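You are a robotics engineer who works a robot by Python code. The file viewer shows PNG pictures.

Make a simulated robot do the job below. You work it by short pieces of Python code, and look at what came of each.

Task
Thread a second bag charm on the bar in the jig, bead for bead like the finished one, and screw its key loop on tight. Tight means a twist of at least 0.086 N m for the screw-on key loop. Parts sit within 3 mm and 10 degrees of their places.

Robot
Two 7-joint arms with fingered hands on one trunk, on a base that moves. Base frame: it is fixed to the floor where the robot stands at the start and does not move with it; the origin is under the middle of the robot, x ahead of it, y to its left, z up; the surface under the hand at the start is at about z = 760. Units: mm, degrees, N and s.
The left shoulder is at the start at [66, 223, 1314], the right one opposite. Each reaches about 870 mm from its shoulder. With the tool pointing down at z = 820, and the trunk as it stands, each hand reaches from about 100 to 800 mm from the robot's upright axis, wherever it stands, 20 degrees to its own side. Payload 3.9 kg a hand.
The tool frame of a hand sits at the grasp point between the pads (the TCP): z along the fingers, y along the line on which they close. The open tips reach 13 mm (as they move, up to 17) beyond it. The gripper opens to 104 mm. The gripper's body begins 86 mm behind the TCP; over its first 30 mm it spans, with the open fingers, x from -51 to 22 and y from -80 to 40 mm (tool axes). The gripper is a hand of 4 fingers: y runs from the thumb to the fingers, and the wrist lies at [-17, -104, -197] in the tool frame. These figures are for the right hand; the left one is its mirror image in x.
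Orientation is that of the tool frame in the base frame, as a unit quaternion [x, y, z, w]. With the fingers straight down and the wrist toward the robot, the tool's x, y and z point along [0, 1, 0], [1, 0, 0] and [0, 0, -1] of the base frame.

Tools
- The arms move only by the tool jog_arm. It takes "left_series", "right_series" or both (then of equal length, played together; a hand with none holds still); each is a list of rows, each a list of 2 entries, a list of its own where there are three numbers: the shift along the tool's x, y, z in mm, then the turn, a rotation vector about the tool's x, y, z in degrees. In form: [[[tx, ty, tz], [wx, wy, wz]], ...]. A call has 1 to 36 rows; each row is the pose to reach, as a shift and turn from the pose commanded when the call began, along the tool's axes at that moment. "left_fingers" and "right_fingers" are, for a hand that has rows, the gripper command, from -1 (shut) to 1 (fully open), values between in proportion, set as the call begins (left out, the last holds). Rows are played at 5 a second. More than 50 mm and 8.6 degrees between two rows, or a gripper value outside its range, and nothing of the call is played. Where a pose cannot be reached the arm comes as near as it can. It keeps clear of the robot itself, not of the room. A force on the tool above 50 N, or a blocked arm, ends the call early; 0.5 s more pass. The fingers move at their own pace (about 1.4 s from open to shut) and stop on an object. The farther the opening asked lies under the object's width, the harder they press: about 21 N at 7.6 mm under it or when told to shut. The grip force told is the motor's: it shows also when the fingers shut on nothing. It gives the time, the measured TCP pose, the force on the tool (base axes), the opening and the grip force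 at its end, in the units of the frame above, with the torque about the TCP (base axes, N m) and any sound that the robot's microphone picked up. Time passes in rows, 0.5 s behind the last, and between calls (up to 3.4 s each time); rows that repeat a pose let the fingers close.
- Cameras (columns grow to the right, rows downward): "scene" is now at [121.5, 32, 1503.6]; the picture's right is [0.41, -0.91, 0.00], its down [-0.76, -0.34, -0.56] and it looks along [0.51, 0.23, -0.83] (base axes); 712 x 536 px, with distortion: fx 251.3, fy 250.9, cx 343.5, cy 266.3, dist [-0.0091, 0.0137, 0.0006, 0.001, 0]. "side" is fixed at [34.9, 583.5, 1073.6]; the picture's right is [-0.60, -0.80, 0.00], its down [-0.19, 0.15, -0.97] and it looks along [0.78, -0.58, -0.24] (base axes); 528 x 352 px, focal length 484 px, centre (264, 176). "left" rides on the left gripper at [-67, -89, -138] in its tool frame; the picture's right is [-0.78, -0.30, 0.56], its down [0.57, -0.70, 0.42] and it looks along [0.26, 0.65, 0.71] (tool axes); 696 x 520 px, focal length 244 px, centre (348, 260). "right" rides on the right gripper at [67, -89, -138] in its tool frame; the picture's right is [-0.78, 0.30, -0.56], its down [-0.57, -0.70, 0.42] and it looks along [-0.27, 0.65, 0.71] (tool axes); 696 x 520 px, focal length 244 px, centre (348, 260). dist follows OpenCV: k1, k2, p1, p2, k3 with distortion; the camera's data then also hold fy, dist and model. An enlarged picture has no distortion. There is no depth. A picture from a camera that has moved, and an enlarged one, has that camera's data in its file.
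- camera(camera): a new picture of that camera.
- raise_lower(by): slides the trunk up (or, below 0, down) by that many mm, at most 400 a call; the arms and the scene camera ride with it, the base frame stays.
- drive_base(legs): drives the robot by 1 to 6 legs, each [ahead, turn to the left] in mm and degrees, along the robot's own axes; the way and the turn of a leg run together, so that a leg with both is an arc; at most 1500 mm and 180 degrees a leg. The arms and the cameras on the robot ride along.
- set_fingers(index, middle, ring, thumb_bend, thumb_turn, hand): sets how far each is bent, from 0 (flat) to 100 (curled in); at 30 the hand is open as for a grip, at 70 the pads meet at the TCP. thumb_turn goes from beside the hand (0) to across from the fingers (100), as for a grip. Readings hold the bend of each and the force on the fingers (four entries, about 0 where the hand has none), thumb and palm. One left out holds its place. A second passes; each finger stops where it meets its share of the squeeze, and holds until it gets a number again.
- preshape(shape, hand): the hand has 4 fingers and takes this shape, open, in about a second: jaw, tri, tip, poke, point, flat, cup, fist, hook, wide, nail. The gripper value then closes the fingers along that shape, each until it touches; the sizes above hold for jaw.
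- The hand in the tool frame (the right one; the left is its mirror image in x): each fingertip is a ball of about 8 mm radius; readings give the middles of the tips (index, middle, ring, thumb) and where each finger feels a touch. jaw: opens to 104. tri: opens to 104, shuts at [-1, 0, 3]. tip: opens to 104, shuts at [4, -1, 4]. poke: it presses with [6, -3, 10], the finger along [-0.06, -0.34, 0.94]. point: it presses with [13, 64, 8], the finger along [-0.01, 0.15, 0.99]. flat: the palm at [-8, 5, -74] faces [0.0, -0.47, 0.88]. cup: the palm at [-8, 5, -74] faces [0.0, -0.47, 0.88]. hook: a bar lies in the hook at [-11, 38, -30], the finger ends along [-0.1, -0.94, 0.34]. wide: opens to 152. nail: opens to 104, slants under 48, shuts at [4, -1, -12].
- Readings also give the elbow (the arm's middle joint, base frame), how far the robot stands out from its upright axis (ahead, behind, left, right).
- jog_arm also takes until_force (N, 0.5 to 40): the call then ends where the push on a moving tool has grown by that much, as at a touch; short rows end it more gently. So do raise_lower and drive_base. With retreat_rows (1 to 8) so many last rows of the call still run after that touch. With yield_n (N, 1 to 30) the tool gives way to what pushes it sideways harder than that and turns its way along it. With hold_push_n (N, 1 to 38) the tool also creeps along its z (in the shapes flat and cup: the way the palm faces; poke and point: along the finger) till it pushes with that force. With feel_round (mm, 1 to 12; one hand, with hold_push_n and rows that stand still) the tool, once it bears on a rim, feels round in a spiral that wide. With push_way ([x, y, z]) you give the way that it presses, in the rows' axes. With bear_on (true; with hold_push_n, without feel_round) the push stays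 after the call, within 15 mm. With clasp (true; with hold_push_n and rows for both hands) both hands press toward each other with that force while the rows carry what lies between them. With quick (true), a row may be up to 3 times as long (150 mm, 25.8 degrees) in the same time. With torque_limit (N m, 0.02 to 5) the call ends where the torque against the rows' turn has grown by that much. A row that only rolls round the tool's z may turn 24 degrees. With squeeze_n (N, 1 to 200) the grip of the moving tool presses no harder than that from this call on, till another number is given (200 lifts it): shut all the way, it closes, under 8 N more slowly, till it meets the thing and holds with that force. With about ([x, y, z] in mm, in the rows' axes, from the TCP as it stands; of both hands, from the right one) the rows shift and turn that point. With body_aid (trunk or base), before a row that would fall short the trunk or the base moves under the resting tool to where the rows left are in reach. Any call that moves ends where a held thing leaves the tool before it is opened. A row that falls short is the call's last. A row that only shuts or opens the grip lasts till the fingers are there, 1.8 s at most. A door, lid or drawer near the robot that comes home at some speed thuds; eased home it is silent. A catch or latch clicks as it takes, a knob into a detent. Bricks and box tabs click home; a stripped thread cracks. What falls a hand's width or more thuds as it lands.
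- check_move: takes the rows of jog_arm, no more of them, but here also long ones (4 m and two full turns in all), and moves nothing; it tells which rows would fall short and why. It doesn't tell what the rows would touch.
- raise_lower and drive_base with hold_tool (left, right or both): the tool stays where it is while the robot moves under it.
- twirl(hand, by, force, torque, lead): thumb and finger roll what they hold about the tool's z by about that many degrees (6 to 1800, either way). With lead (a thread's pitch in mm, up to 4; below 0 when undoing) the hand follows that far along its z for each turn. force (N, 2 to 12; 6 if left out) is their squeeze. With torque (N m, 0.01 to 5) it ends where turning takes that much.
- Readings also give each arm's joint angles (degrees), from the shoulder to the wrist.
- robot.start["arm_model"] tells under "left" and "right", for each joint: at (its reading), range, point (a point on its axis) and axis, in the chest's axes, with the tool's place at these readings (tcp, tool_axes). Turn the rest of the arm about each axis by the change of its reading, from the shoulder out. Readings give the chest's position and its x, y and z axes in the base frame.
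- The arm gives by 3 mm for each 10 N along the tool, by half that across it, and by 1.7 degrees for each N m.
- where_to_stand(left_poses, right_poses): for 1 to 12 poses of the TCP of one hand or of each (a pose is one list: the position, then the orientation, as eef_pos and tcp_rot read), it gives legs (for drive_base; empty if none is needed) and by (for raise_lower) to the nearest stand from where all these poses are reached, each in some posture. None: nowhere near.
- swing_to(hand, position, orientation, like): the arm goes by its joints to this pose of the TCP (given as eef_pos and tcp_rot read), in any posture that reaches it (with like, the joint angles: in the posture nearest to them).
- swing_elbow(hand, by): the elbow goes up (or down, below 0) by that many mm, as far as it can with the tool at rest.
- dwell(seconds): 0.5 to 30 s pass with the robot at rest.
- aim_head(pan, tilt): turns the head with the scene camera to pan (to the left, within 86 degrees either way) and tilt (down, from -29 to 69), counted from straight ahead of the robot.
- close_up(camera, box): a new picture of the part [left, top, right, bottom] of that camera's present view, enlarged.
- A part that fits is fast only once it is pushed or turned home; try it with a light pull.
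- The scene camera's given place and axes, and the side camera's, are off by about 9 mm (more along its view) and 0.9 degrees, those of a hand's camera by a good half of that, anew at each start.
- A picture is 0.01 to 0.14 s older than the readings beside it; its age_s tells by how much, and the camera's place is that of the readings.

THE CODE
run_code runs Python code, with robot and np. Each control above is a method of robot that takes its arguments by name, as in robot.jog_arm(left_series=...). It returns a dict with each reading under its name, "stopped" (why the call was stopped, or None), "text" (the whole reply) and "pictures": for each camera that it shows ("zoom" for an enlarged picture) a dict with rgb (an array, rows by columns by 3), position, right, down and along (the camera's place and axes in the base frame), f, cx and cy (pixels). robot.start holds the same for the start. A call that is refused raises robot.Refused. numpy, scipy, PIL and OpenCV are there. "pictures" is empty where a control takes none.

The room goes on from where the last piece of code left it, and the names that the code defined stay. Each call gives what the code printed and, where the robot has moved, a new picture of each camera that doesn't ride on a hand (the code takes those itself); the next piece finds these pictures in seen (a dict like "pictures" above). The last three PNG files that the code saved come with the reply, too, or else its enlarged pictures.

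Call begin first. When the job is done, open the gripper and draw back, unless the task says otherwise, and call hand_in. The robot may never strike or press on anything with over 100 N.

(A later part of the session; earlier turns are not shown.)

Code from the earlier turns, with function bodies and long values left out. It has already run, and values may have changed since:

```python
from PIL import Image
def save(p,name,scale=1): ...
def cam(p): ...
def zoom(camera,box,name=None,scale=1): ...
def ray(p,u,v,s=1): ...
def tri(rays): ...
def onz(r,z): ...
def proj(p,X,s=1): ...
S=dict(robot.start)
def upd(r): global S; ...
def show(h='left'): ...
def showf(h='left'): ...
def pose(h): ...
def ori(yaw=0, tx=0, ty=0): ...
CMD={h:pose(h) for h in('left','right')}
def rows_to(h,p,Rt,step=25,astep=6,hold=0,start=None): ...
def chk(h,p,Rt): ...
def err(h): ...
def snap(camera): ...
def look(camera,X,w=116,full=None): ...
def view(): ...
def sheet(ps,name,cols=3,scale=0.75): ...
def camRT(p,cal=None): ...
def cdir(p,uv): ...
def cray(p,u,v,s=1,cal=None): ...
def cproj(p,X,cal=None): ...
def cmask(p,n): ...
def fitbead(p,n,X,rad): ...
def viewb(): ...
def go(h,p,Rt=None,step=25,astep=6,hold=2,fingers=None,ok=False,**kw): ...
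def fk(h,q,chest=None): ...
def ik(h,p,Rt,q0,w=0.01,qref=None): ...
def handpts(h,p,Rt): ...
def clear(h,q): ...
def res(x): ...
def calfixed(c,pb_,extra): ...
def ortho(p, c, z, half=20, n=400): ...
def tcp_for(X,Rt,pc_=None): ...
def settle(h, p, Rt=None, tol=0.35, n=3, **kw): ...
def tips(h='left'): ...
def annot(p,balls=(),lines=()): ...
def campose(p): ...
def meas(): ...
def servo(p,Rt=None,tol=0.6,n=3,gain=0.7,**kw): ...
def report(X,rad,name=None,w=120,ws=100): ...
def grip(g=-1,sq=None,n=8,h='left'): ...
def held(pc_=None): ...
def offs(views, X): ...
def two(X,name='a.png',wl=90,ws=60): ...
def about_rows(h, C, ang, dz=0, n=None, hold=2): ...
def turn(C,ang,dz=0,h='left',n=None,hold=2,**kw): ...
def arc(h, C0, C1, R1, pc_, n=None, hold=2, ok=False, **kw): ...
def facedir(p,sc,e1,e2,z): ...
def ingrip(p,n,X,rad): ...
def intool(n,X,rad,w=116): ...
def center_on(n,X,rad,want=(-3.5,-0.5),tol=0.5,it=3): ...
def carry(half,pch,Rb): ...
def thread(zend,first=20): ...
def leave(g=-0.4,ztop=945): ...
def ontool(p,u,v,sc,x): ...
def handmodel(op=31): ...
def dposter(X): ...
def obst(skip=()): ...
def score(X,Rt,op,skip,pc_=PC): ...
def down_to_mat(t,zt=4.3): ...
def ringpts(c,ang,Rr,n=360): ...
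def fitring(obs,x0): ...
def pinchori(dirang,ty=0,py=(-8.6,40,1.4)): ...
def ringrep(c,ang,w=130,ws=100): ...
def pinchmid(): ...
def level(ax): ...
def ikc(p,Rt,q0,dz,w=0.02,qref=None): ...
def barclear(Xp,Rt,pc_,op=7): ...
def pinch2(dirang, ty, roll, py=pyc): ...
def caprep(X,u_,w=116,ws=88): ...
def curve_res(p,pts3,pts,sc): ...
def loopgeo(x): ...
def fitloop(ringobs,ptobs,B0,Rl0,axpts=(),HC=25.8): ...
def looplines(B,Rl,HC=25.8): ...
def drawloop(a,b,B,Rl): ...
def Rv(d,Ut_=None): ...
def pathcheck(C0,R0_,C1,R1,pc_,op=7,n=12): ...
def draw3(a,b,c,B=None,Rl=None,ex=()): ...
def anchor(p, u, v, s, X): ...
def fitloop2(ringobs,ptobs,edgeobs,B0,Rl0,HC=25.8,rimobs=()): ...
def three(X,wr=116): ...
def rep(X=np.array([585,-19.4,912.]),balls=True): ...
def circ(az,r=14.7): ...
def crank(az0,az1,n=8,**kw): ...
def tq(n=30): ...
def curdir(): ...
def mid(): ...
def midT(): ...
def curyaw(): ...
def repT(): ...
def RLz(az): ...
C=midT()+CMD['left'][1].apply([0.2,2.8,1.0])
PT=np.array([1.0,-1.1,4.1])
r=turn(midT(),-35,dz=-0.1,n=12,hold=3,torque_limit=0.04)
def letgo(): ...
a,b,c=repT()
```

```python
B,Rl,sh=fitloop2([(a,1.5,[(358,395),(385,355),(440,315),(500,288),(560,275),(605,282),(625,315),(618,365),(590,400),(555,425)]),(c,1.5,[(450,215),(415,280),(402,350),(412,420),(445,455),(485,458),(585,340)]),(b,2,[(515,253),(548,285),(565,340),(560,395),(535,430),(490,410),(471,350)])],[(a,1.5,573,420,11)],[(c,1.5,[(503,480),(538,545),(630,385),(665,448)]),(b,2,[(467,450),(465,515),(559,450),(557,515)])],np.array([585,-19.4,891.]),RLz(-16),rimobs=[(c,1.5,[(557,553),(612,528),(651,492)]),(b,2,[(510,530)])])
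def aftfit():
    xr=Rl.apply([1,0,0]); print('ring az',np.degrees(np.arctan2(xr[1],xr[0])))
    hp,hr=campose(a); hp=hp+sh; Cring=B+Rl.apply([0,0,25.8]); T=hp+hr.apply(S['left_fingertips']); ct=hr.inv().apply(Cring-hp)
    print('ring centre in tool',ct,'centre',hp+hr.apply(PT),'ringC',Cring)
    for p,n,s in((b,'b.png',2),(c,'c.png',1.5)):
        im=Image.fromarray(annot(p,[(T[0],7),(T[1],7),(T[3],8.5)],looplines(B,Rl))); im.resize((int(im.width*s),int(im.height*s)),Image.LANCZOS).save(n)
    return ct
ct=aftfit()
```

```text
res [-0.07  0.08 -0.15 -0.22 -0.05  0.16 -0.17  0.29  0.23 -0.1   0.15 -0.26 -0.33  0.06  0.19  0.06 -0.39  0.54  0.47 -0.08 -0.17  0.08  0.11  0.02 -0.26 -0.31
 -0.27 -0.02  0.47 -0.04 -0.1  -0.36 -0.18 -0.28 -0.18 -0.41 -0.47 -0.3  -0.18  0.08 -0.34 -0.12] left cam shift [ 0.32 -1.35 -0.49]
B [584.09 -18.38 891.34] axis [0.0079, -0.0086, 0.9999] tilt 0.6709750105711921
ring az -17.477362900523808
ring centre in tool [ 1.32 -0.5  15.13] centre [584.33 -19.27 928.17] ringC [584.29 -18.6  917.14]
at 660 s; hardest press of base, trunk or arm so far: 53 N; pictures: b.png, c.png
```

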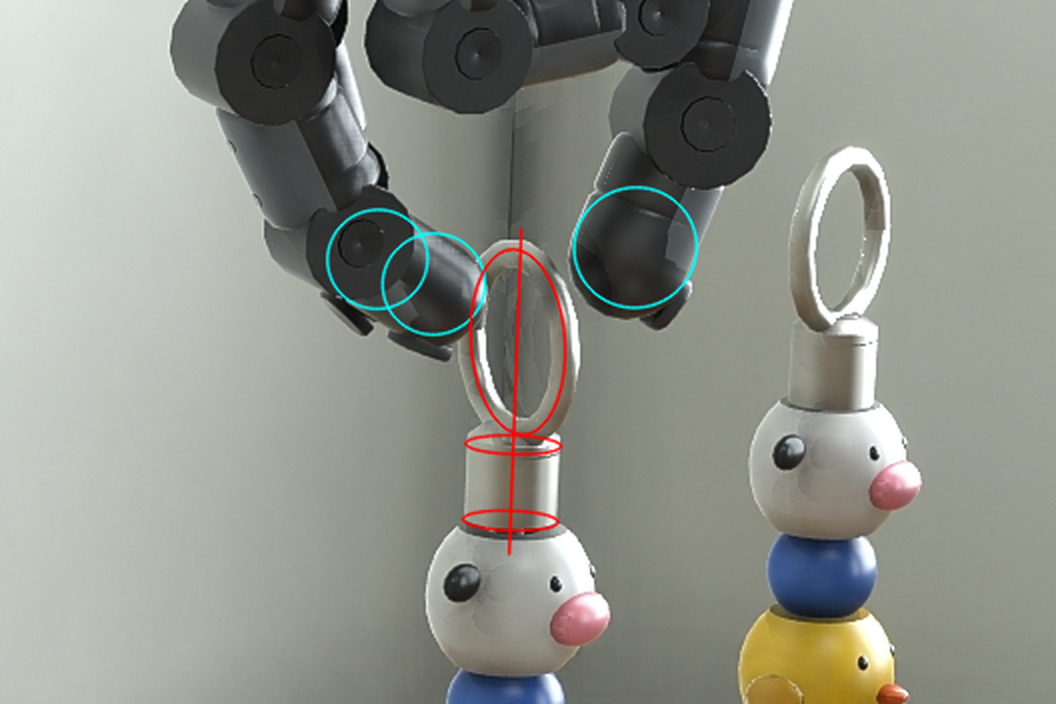

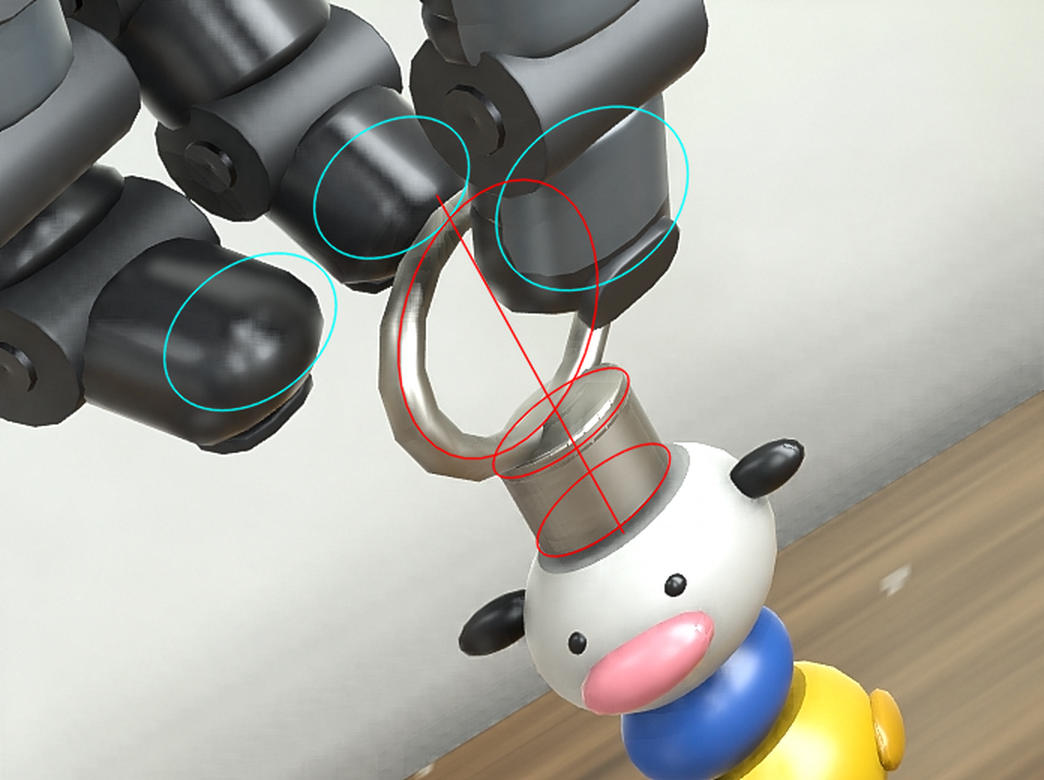

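```python
go('left',CMD['left'][0]+CMD['left'][1].apply([-1.4,-0.6,-0.8]),step=1,hold=2)
r=grip(-1,4,12); show(); showf(); print(r.get('left_touch'),r.get('left_mean force'))
go('left',CMD['left'][0]+[0,0,-1.2],step=0.6,hold=4); showf(); print(S['left_touch'],S['left_mean force'],midT())
a,b,c=repT()
```

```text
left pos [585.4, -18.7, 932.2] q [0.209, 0.978, -0.001, 0.0] F [0.7, -1.0, 0.9] T [-0.01, 0.01, 0.0] open 0.6 gf 4.1 stopped None
left tri open 0.6 bend [70.0, 71.0, 99.0, 69.0, 100.0] tips [[-7.0, 7.8, 3.9], [10.7, 5.8, 2.7], [29.6, -5.8, -59.3], [-0.2, -10.3, 2.3]] ff [2.8, 0.7, 0.0, 0.0, 3.4, 0.0]
[[-6.8, 1.2, 5.8], [10.4, 0.0, 4.9], None, [1.2, -3.0, 2.5]] [0.0, 0.04, 0.24]
left tri open 0.6 bend [70.0, 71.0, 99.0, 69.0, 100.0] tips [[-7.0, 7.8, 3.9], [10.7, 5.8, 2.7], [29.6, -5.8, -59.3], [-0.2, -10.3, 2.3]] ff [3.4, 1.1, 0.0, 0.0, 3.7, 0.1]
[[-6.8, 0.9, 5.1], [9.3, -0.3, 4.9], None, [1.1, -2.8, 2.8]] [0.46, 0.44, 2.1] [585.03 -21.12 926.6 ]
tips [595.02 -16.14 928.29] [578.05 -10.74 929.46] [581.43 -29.88 929.89] centre [584.09 -21.   928.08] yaw 66.0 rshift [ 0.  -0.2  0.3]
at 666 s; hardest press of base, trunk or arm so far: 53 N; pictures: scene, side, a.png, b.png, c.png
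```

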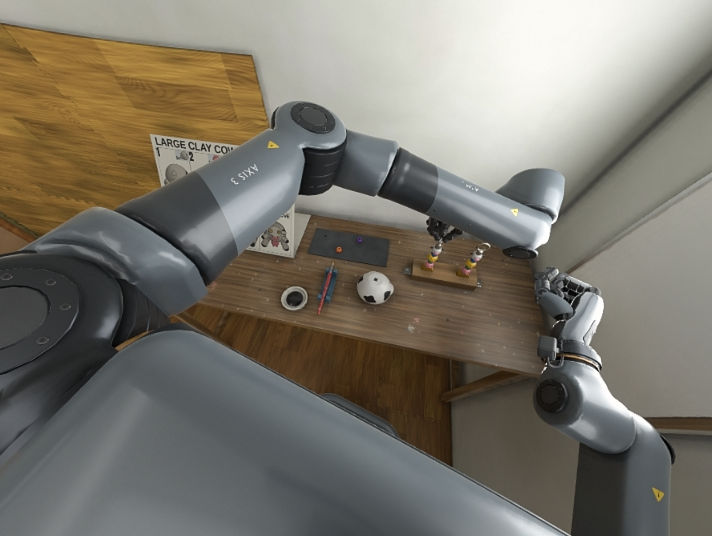

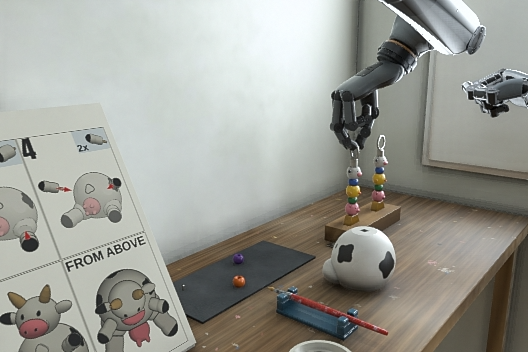

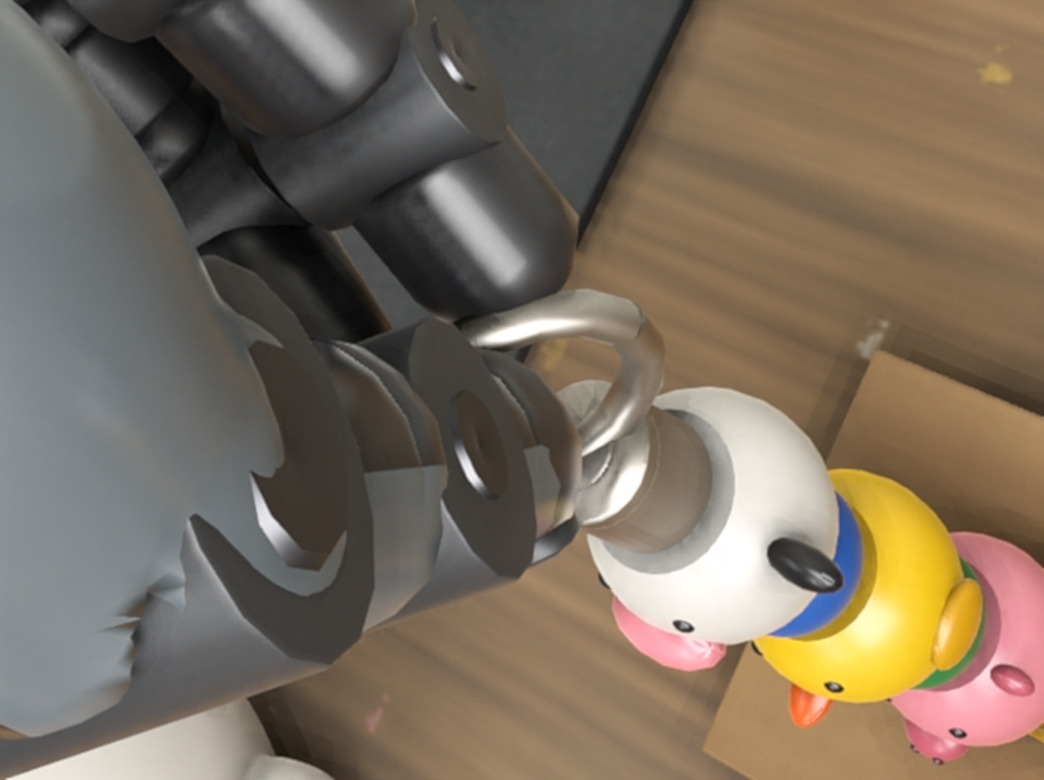

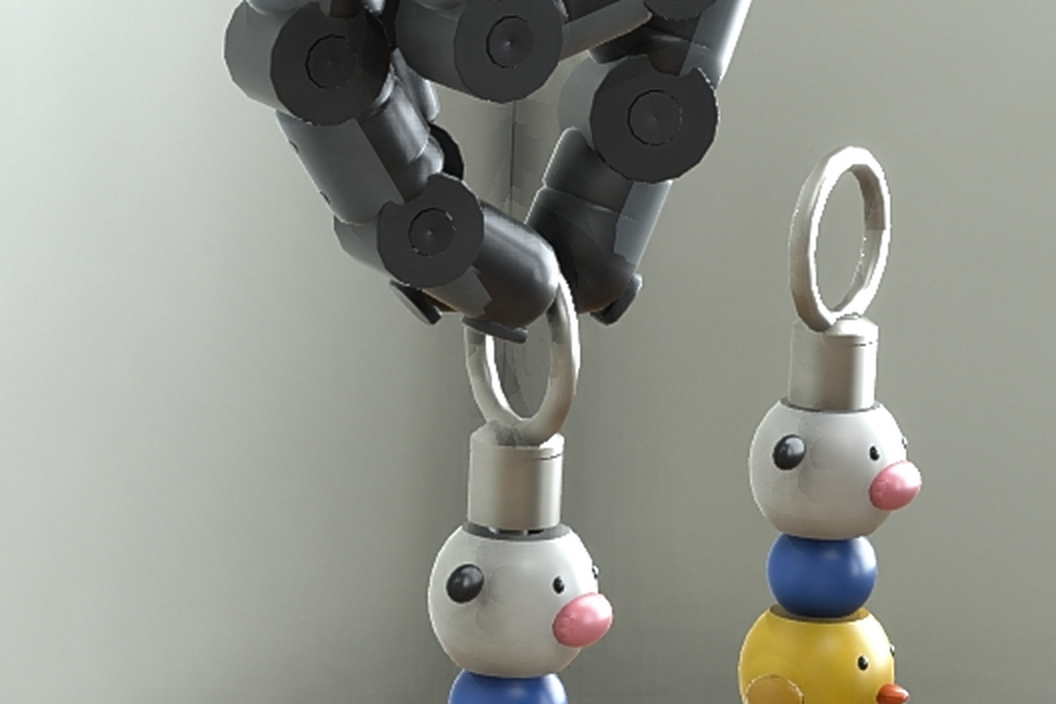

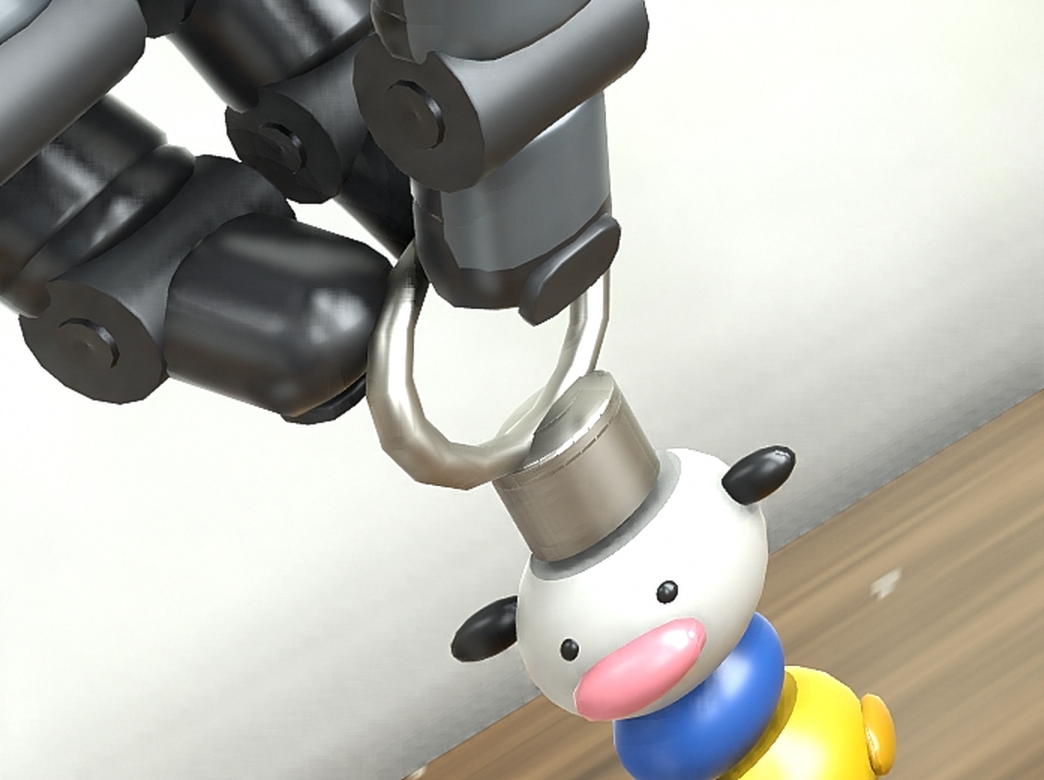

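```python
def st(r):
    print('yaw %.1f'%curyaw(),'ff',S['left_finger forces'][:5],'touch',r.get('left_touch'),'F',r.get('left_mean force'),'T',S['left_wrist_torque'],'stop',r['stopped'],[ (k,v) for k,v in r.items() if 'sound' in k.lower()])
Cc=midT()
for k in range(2):
    r=turn(Cc,-40,dz=-0.1,n=12,hold=3,torque_limit=0.035); st(r)
    if r['stopped'] or min(S['left_finger forces'][0],S['left_finger forces'][4])<1.5: break
showf(); print(S['left_joint angles'])
a,b,c=repT()
```

```text
yaw 26.0 ff [3.3, 1.2, 0.0, 0.0, 4.0] touch [[-7.1, 0.7, 5.4], [9.7, -0.3, 4.8], None, [0.8, -3.1, 1.9]] F [0.36, -0.47, 2.7] T [-0.01, 0.0, 0.01] stop None []
yaw -14.0 ff [2.7, 1.2, 0.0, 0.0, 3.9] touch [[-7.8, 0.5, 4.1], [10.7, -0.5, 3.5], None, [1.7, -3.0, 0.9]] F [0.35, -0.43, 0.14] T [0.02, -0.02, 0.01] stop None []
left tri open 1.2 bend [70.0, 70.0, 100.0, 69.0, 100.0] tips [[-7.0, 7.8, 3.9], [11.1, 6.1, 4.4], [30.0, -4.6, -61.6], [0.8, -10.3, 3.4]] ff [2.7, 1.2, 0.0, 0.0, 3.9, 0.1]
[87.8, 44.6, -100.2, 108.2, 44.9, -54.9, 89.3]
tips [591.34 -28.86 926.25] [594.03 -10.88 925.78] [575.64 -16.95 926.74] centre [584.62 -18.96 926.05] yaw -14.0 rshift [ 0.2 -0.3  0.3]
at 672 s; hardest press of base, trunk or arm so far: 53 N; pictures: scene, side, a.png, b.png, c.png
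```

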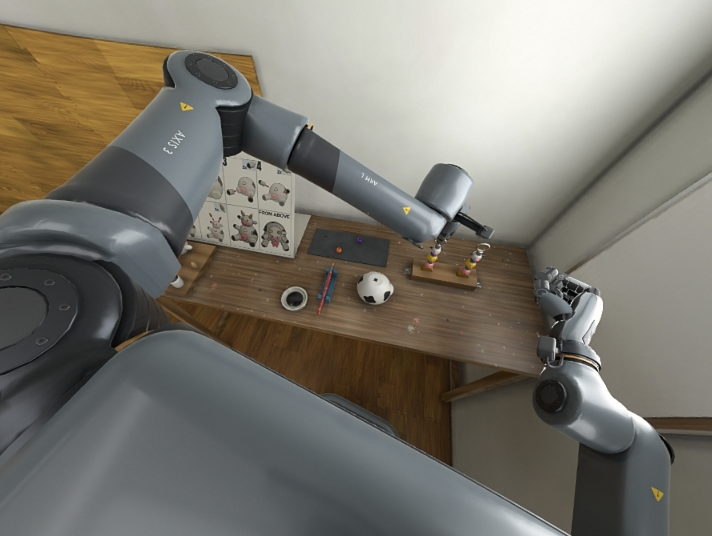

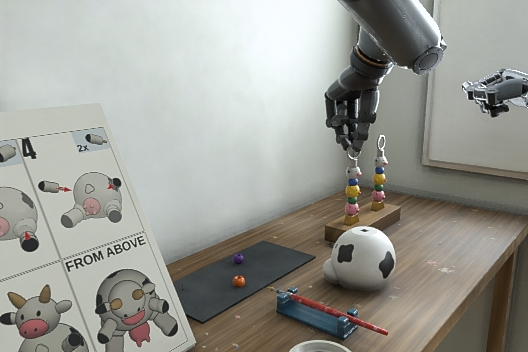

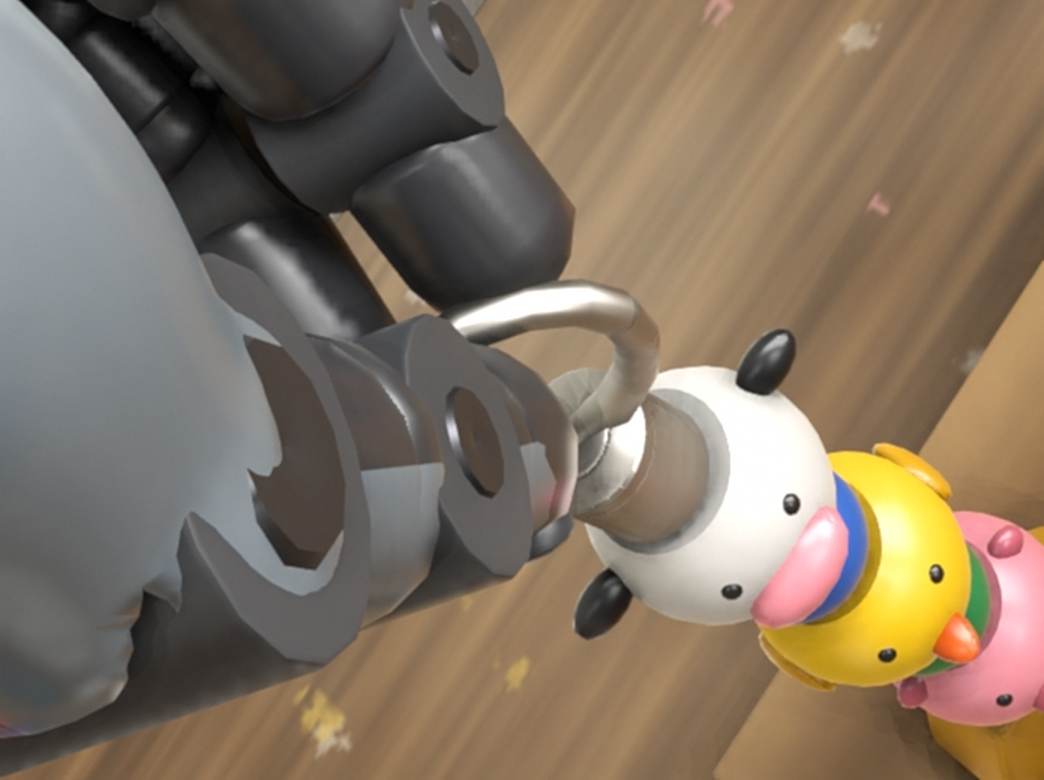

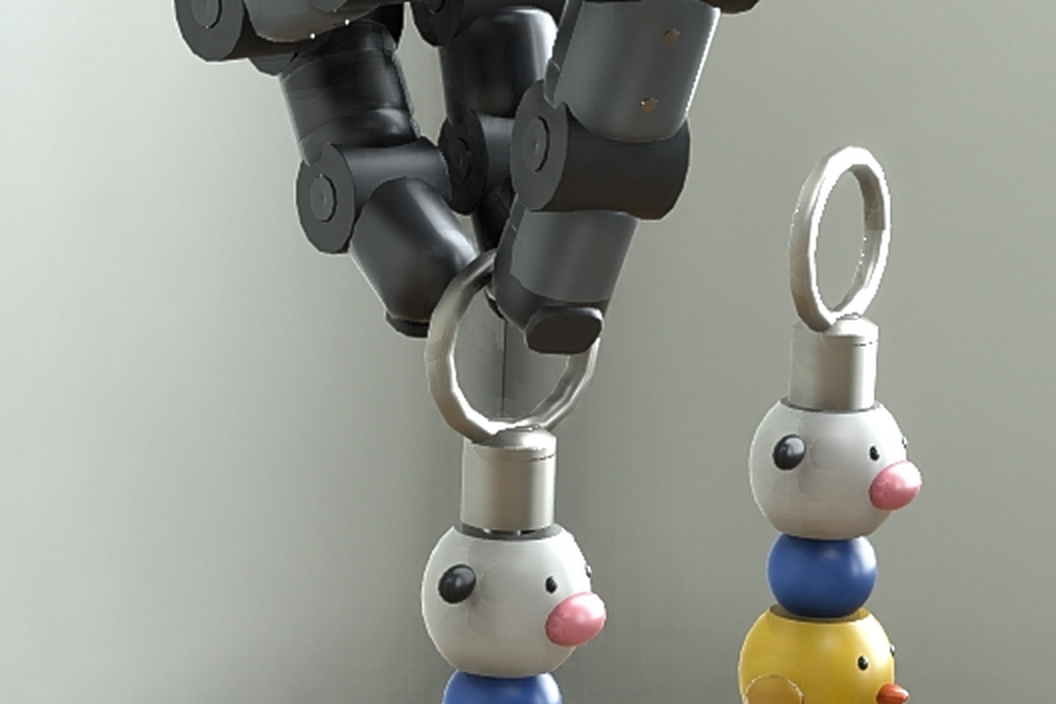

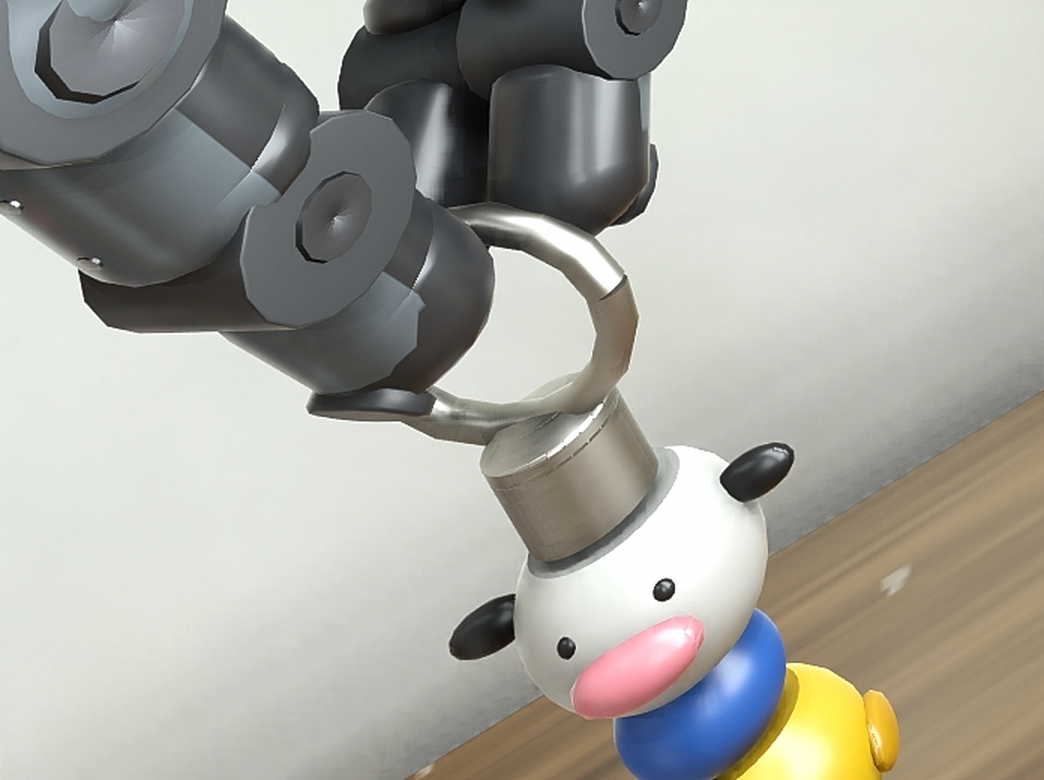

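```python
for k in range(3):
    r=turn(Cc,-31.5,dz=-0.05,n=10,hold=3,torque_limit=0.035); st(r)
    if r['stopped'] or min(S['left_finger forces'][0],S['left_finger forces'][4])<1.5: break
showf(); print(S['left_joint angles'],S['stands out'])
a,b,c=repT()
```

```text
yaw -45.5 ff [2.3, 1.1, 0.0, 0.0, 3.5] touch [[-7.9, 1.2, 5.4], [9.9, 0.4, 4.9], None, [1.2, -3.2, 2.4]] F [-0.09, -0.24, 0.19] T [-0.01, -0.03, -0.01] stop None []
yaw -77.0 ff [2.5, 1.3, 0.0, 0.1, 3.7] touch [[-8.0, 0.7, 3.9], [10.0, -1.2, 3.4], None, [1.2, -4.2, 0.9]] F [0.24, -0.28, -0.48] T [0.0, -0.01, 0.05] stop None []
yaw -108.5 ff [2.5, 0.7, 0.0, 0.0, 3.2] touch [[-7.5, 2.0, 5.0], [10.2, 0.8, 4.6], None, [1.2, -4.7, 1.6]] F [0.22, -0.03, 0.12] T [0.02, 0.0, -0.02] stop None []
left tri open 1.2 bend [70.0, 71.0, 100.0, 69.0, 100.0] tips [[-7.0, 7.8, 3.9], [11.9, 5.2, 3.1], [30.0, -4.6, -61.6], [0.2, -10.5, 3.6]] ff [2.5, 0.7, 0.0, 0.0, 3.2, 0.0]
[81.1, 36.3, -78.6, 74.4, 123.4, -62.8, -65.4] [686.0, 235.0, 364.0, 345.0]
tips [572.94 -24.42 928.36] [591.7  -27.89 929.11] [585.53  -9.31 928.57] centre [583.33 -18.49 928.11] yaw -108.5 rshift [ 0.4 -0.2  0.2]
at 681 s; hardest press of base, trunk or arm so far: 53 N; pictures: scene, side, a.png, b.png, c.png
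```

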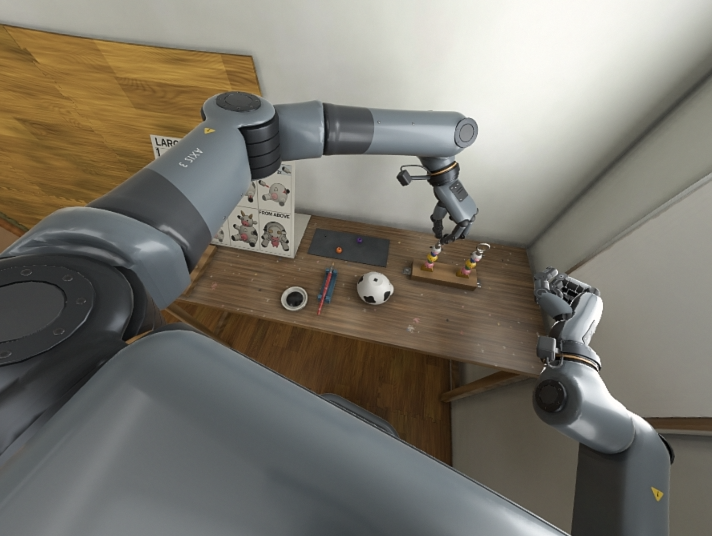

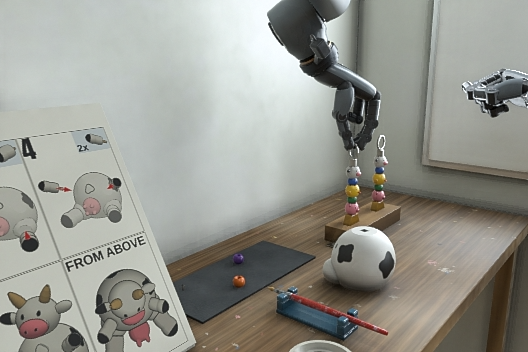

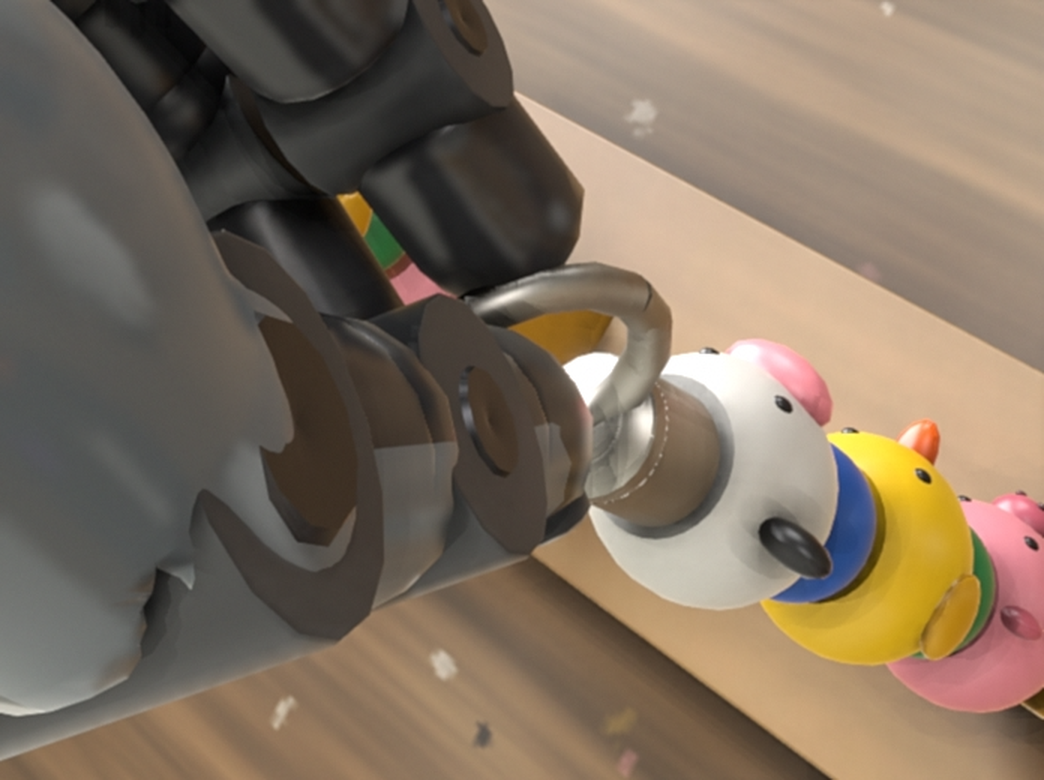

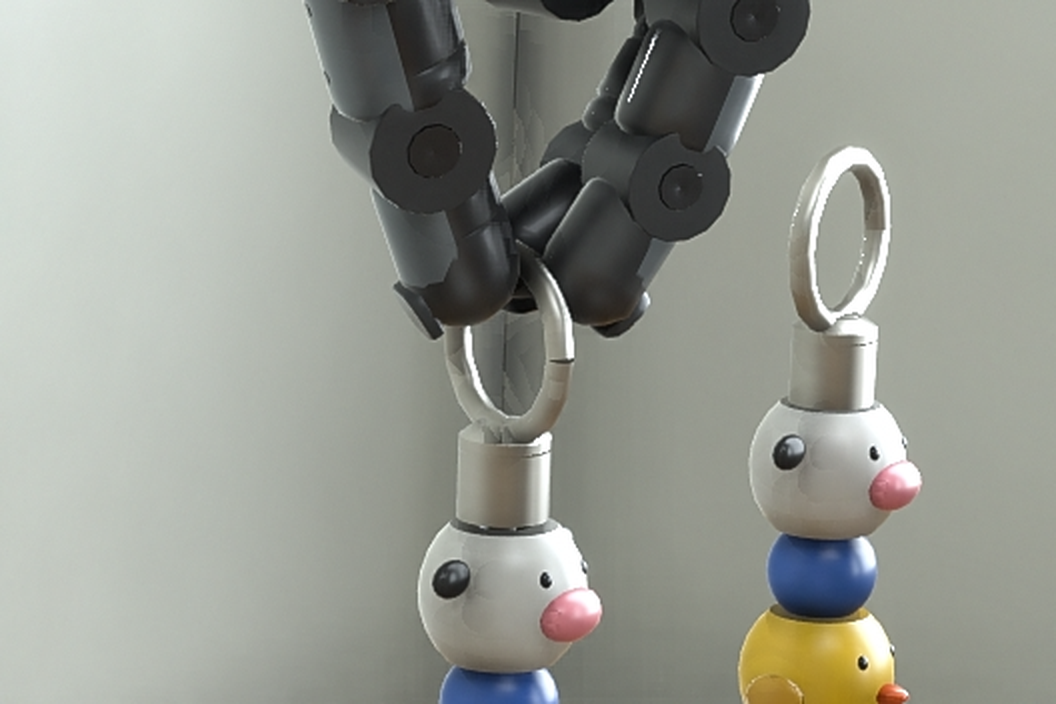

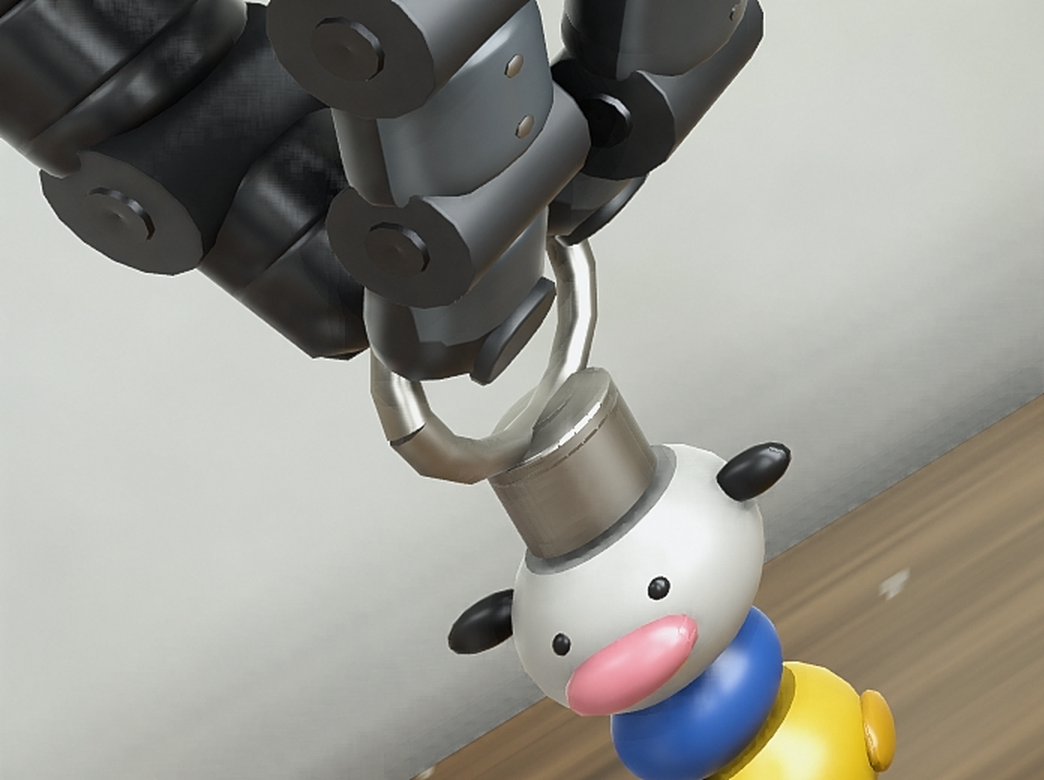

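```python
go('left',CMD['left'][0]+[0,0,-1.0],step=0.5,hold=2)
letgo()
arc('left',None,np.array([584.5,-20.0,950]),ori(-20),PT,n=14,hold=0)
r=upd(robot.swing_elbow(hand='left',by=-60))
arc('left',None,np.array([585.0,-21.1,950]),ori(68),PT,n=14,hold=1); print(S['left_joint angles'],S['left_elbow'])
arc('left',None,np.array([585.0,-21.1,927.4]),ori(68),PT,n=8,hold=3,until_force=1.5); show(); showf(); print(S['left_joint angles'])
T0,F0=tq(40)
a,b,c=repT()
```

```text
left tri open 16.0 bend [63.0, 63.0, 95.0, 64.0, 100.0] tips [[-8.2, 17.1, 3.6], [11.2, 15.5, 4.1], [30.2, -6.8, -54.5], [0.9, -18.0, 3.8]] ff [0.0, 0.1, 0.0, 0.1, 0.1, 0.1]
[88.6, 19.2, -87.8, 81.4, 71.6, -106.4, 146.7] [377.7, 201.4, 1219.1]
left pos [586.3, -19.3, 931.8] q [0.191, 0.982, 0.0, -0.001] F [0.1, 0.5, -0.8] T [-0.01, 0.02, -0.02] open 16.0 gf 0.0 stopped None
left tri open 16.0 bend [63.0, 63.0, 95.0, 64.0, 100.0] tips [[-8.2, 17.1, 3.6], [11.2, 15.5, 4.1], [30.2, -6.8, -54.5], [0.9, -18.0, 3.8]] ff [0.1, 0.1, 0.0, 0.0, 0.0, 0.0]
[86.7, 18.1, -89.1, 80.0, 70.0, -104.6, 146.8]
torque [0.0005, 0.0035, 0.0023] +- [0.0033, 0.0027, 0.0035] force [-0.03  0.09 -0.01] ff [0.03 0.03 0.03 0.03 0.04 0.04] clock 716.7
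tips [600.43  -5.94 930.07] [581.83  -0.18 929.6 ] [578.89 -35.11 929.94] centre [585.1  -19.39 929.61] yaw 68.0 rshift [ 0.2 -0.3  0.3]
at 717 s; hardest press of base, trunk or arm so far: 53 N; pictures: scene, side, a.png, b.png, c.png
```

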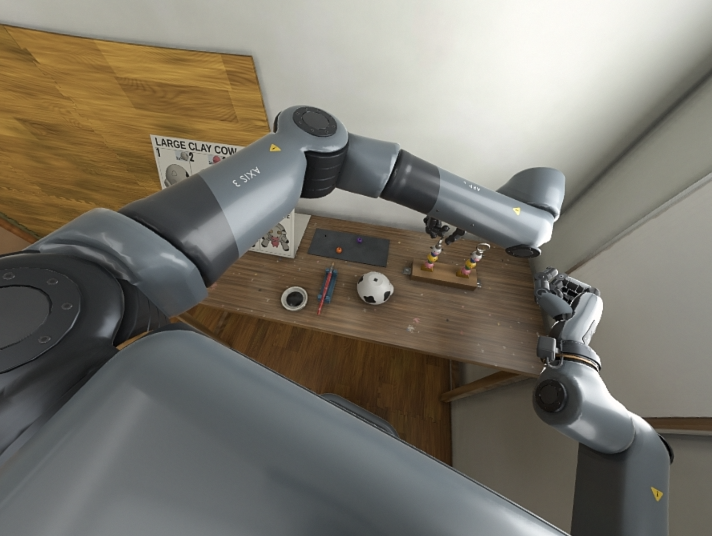

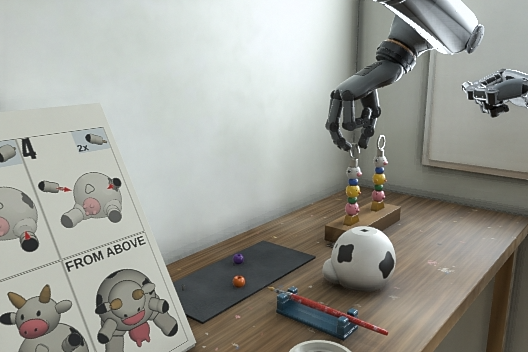

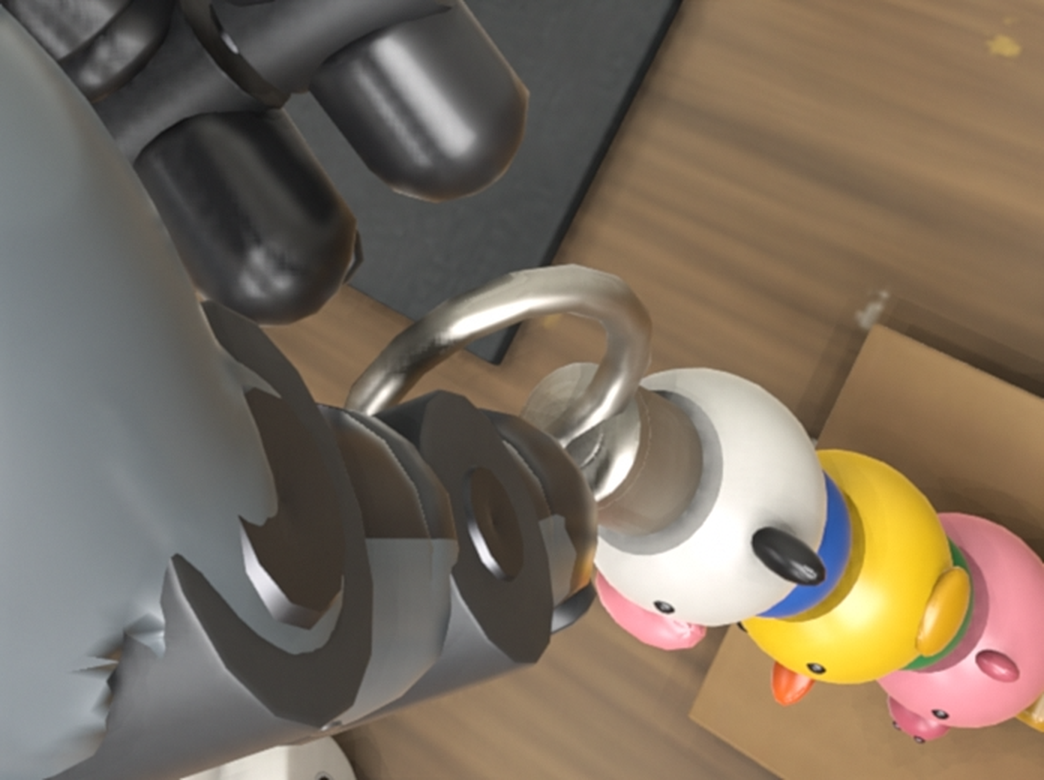

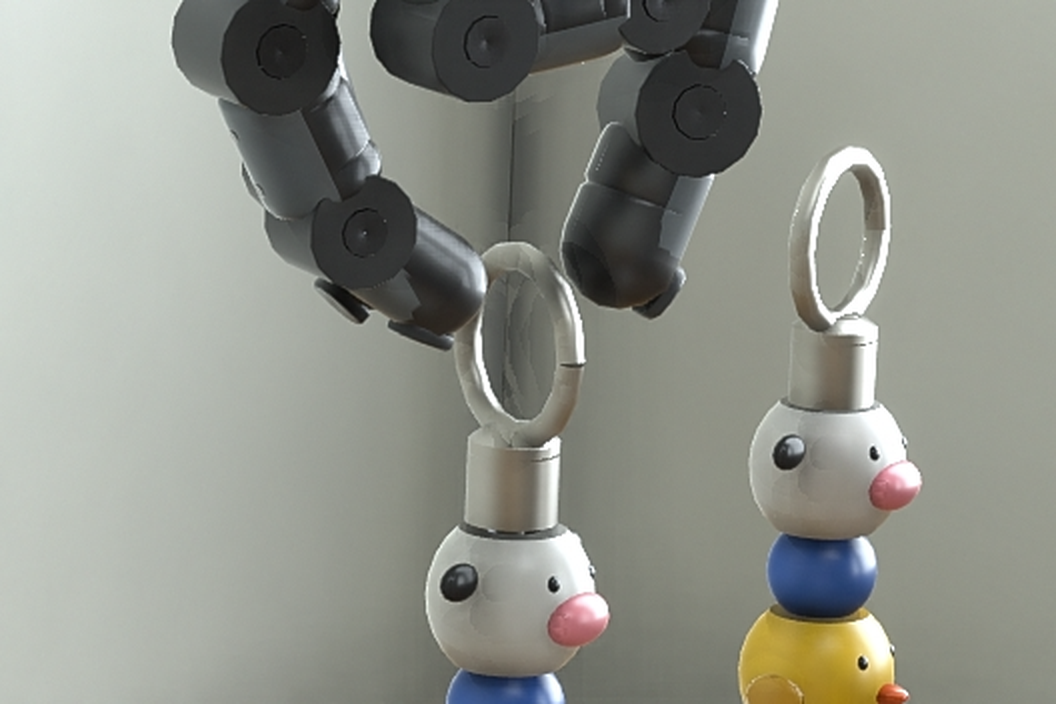

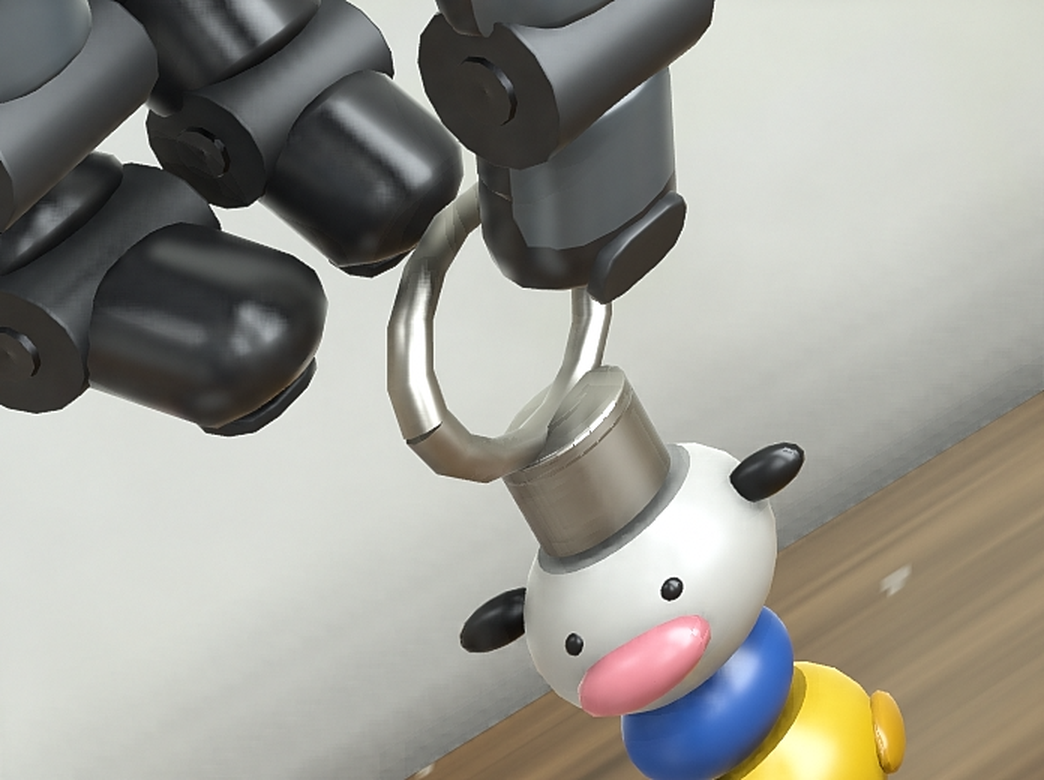

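```python
go('left',CMD['left'][0]+[0,0,-1.2],step=1,hold=2)
r=grip(-1,5,12); st(r)
r=go('left',CMD['left'][0]+[0,0,-0.7],step=0.6,hold=4); st(r)
Cc=midT()
for k in range(3):
    r=turn(Cc,-30,dz=-0.08,n=10,hold=3,torque_limit=0.035); st(r)
    if r['stopped'] or min(S['left_finger forces'][0],S['left_finger forces'][4])<1.5: break
showf(); print(S['left_joint angles'])
a,b,c=repT()
```

```text
yaw 68.0 ff [3.1, 2.8, 0.0, 0.0, 5.8] touch [[-7.6, 2.2, 5.1], [9.5, -0.4, 4.3], None, [0.8, -3.3, 2.9]] F [-0.04, -0.05, 0.04] T [0.02, 0.0, -0.02] stop None []
yaw 68.0 ff [3.0, 2.9, 0.0, 0.1, 5.8] touch [[-8.2, 2.3, 5.0], [9.9, -0.3, 4.8], None, [1.1, -3.0, 3.1]] F [0.16, 0.07, 0.16] T [0.04, -0.03, -0.01] stop None []
yaw 38.0 ff [3.7, 2.7, 0.1, 0.1, 6.4] touch [[-8.1, 2.4, 4.8], [9.8, -0.2, 5.2], None, [0.9, -3.7, 1.8]] F [0.16, -0.24, 1.33] T [0.0, 0.01, 0.01] stop None []
yaw 8.0 ff [3.5, 2.1, 0.0, 0.0, 5.7] touch [[-7.6, 1.7, 4.0], [9.1, 0.2, 4.3], None, [1.8, -3.5, 1.3]] F [0.21, 0.1, -0.02] T [0.03, -0.02, 0.03] stop None []
yaw -22.0 ff [3.3, 2.5, 0.1, 0.1, 5.8] touch [[-8.0, 3.3, 3.8], [9.5, -0.1, 3.5], None, [0.7, -3.8, 1.3]] F [0.13, -0.01, 0.04] T [-0.04, 0.0, 0.03] stop None []
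left tri open 0.1 bend [69.0, 70.0, 100.0, 70.0, 100.0] tips [[-7.3, 9.1, 4.7], [10.9, 6.2, 4.3], [30.3, -5.5, -62.9], [0.2, -9.3, 3.1]] ff [3.3, 2.5, 0.1, 0.1, 5.8, 0.0]
[87.9, 46.3, -100.7, 108.2, 45.9, -48.8, 81.3]
tips [590.53 -30.27 924.77] [594.56 -12.29 925.23] [576.21 -16.51 926.45] centre [584.12 -18.79 925.42] yaw -22.0 rshift [ 0.3 -0.3  0.2]
at 730 s; hardest press of base, trunk or arm so far: 53 N; pictures: scene, side, a.png, b.png, c.png
```

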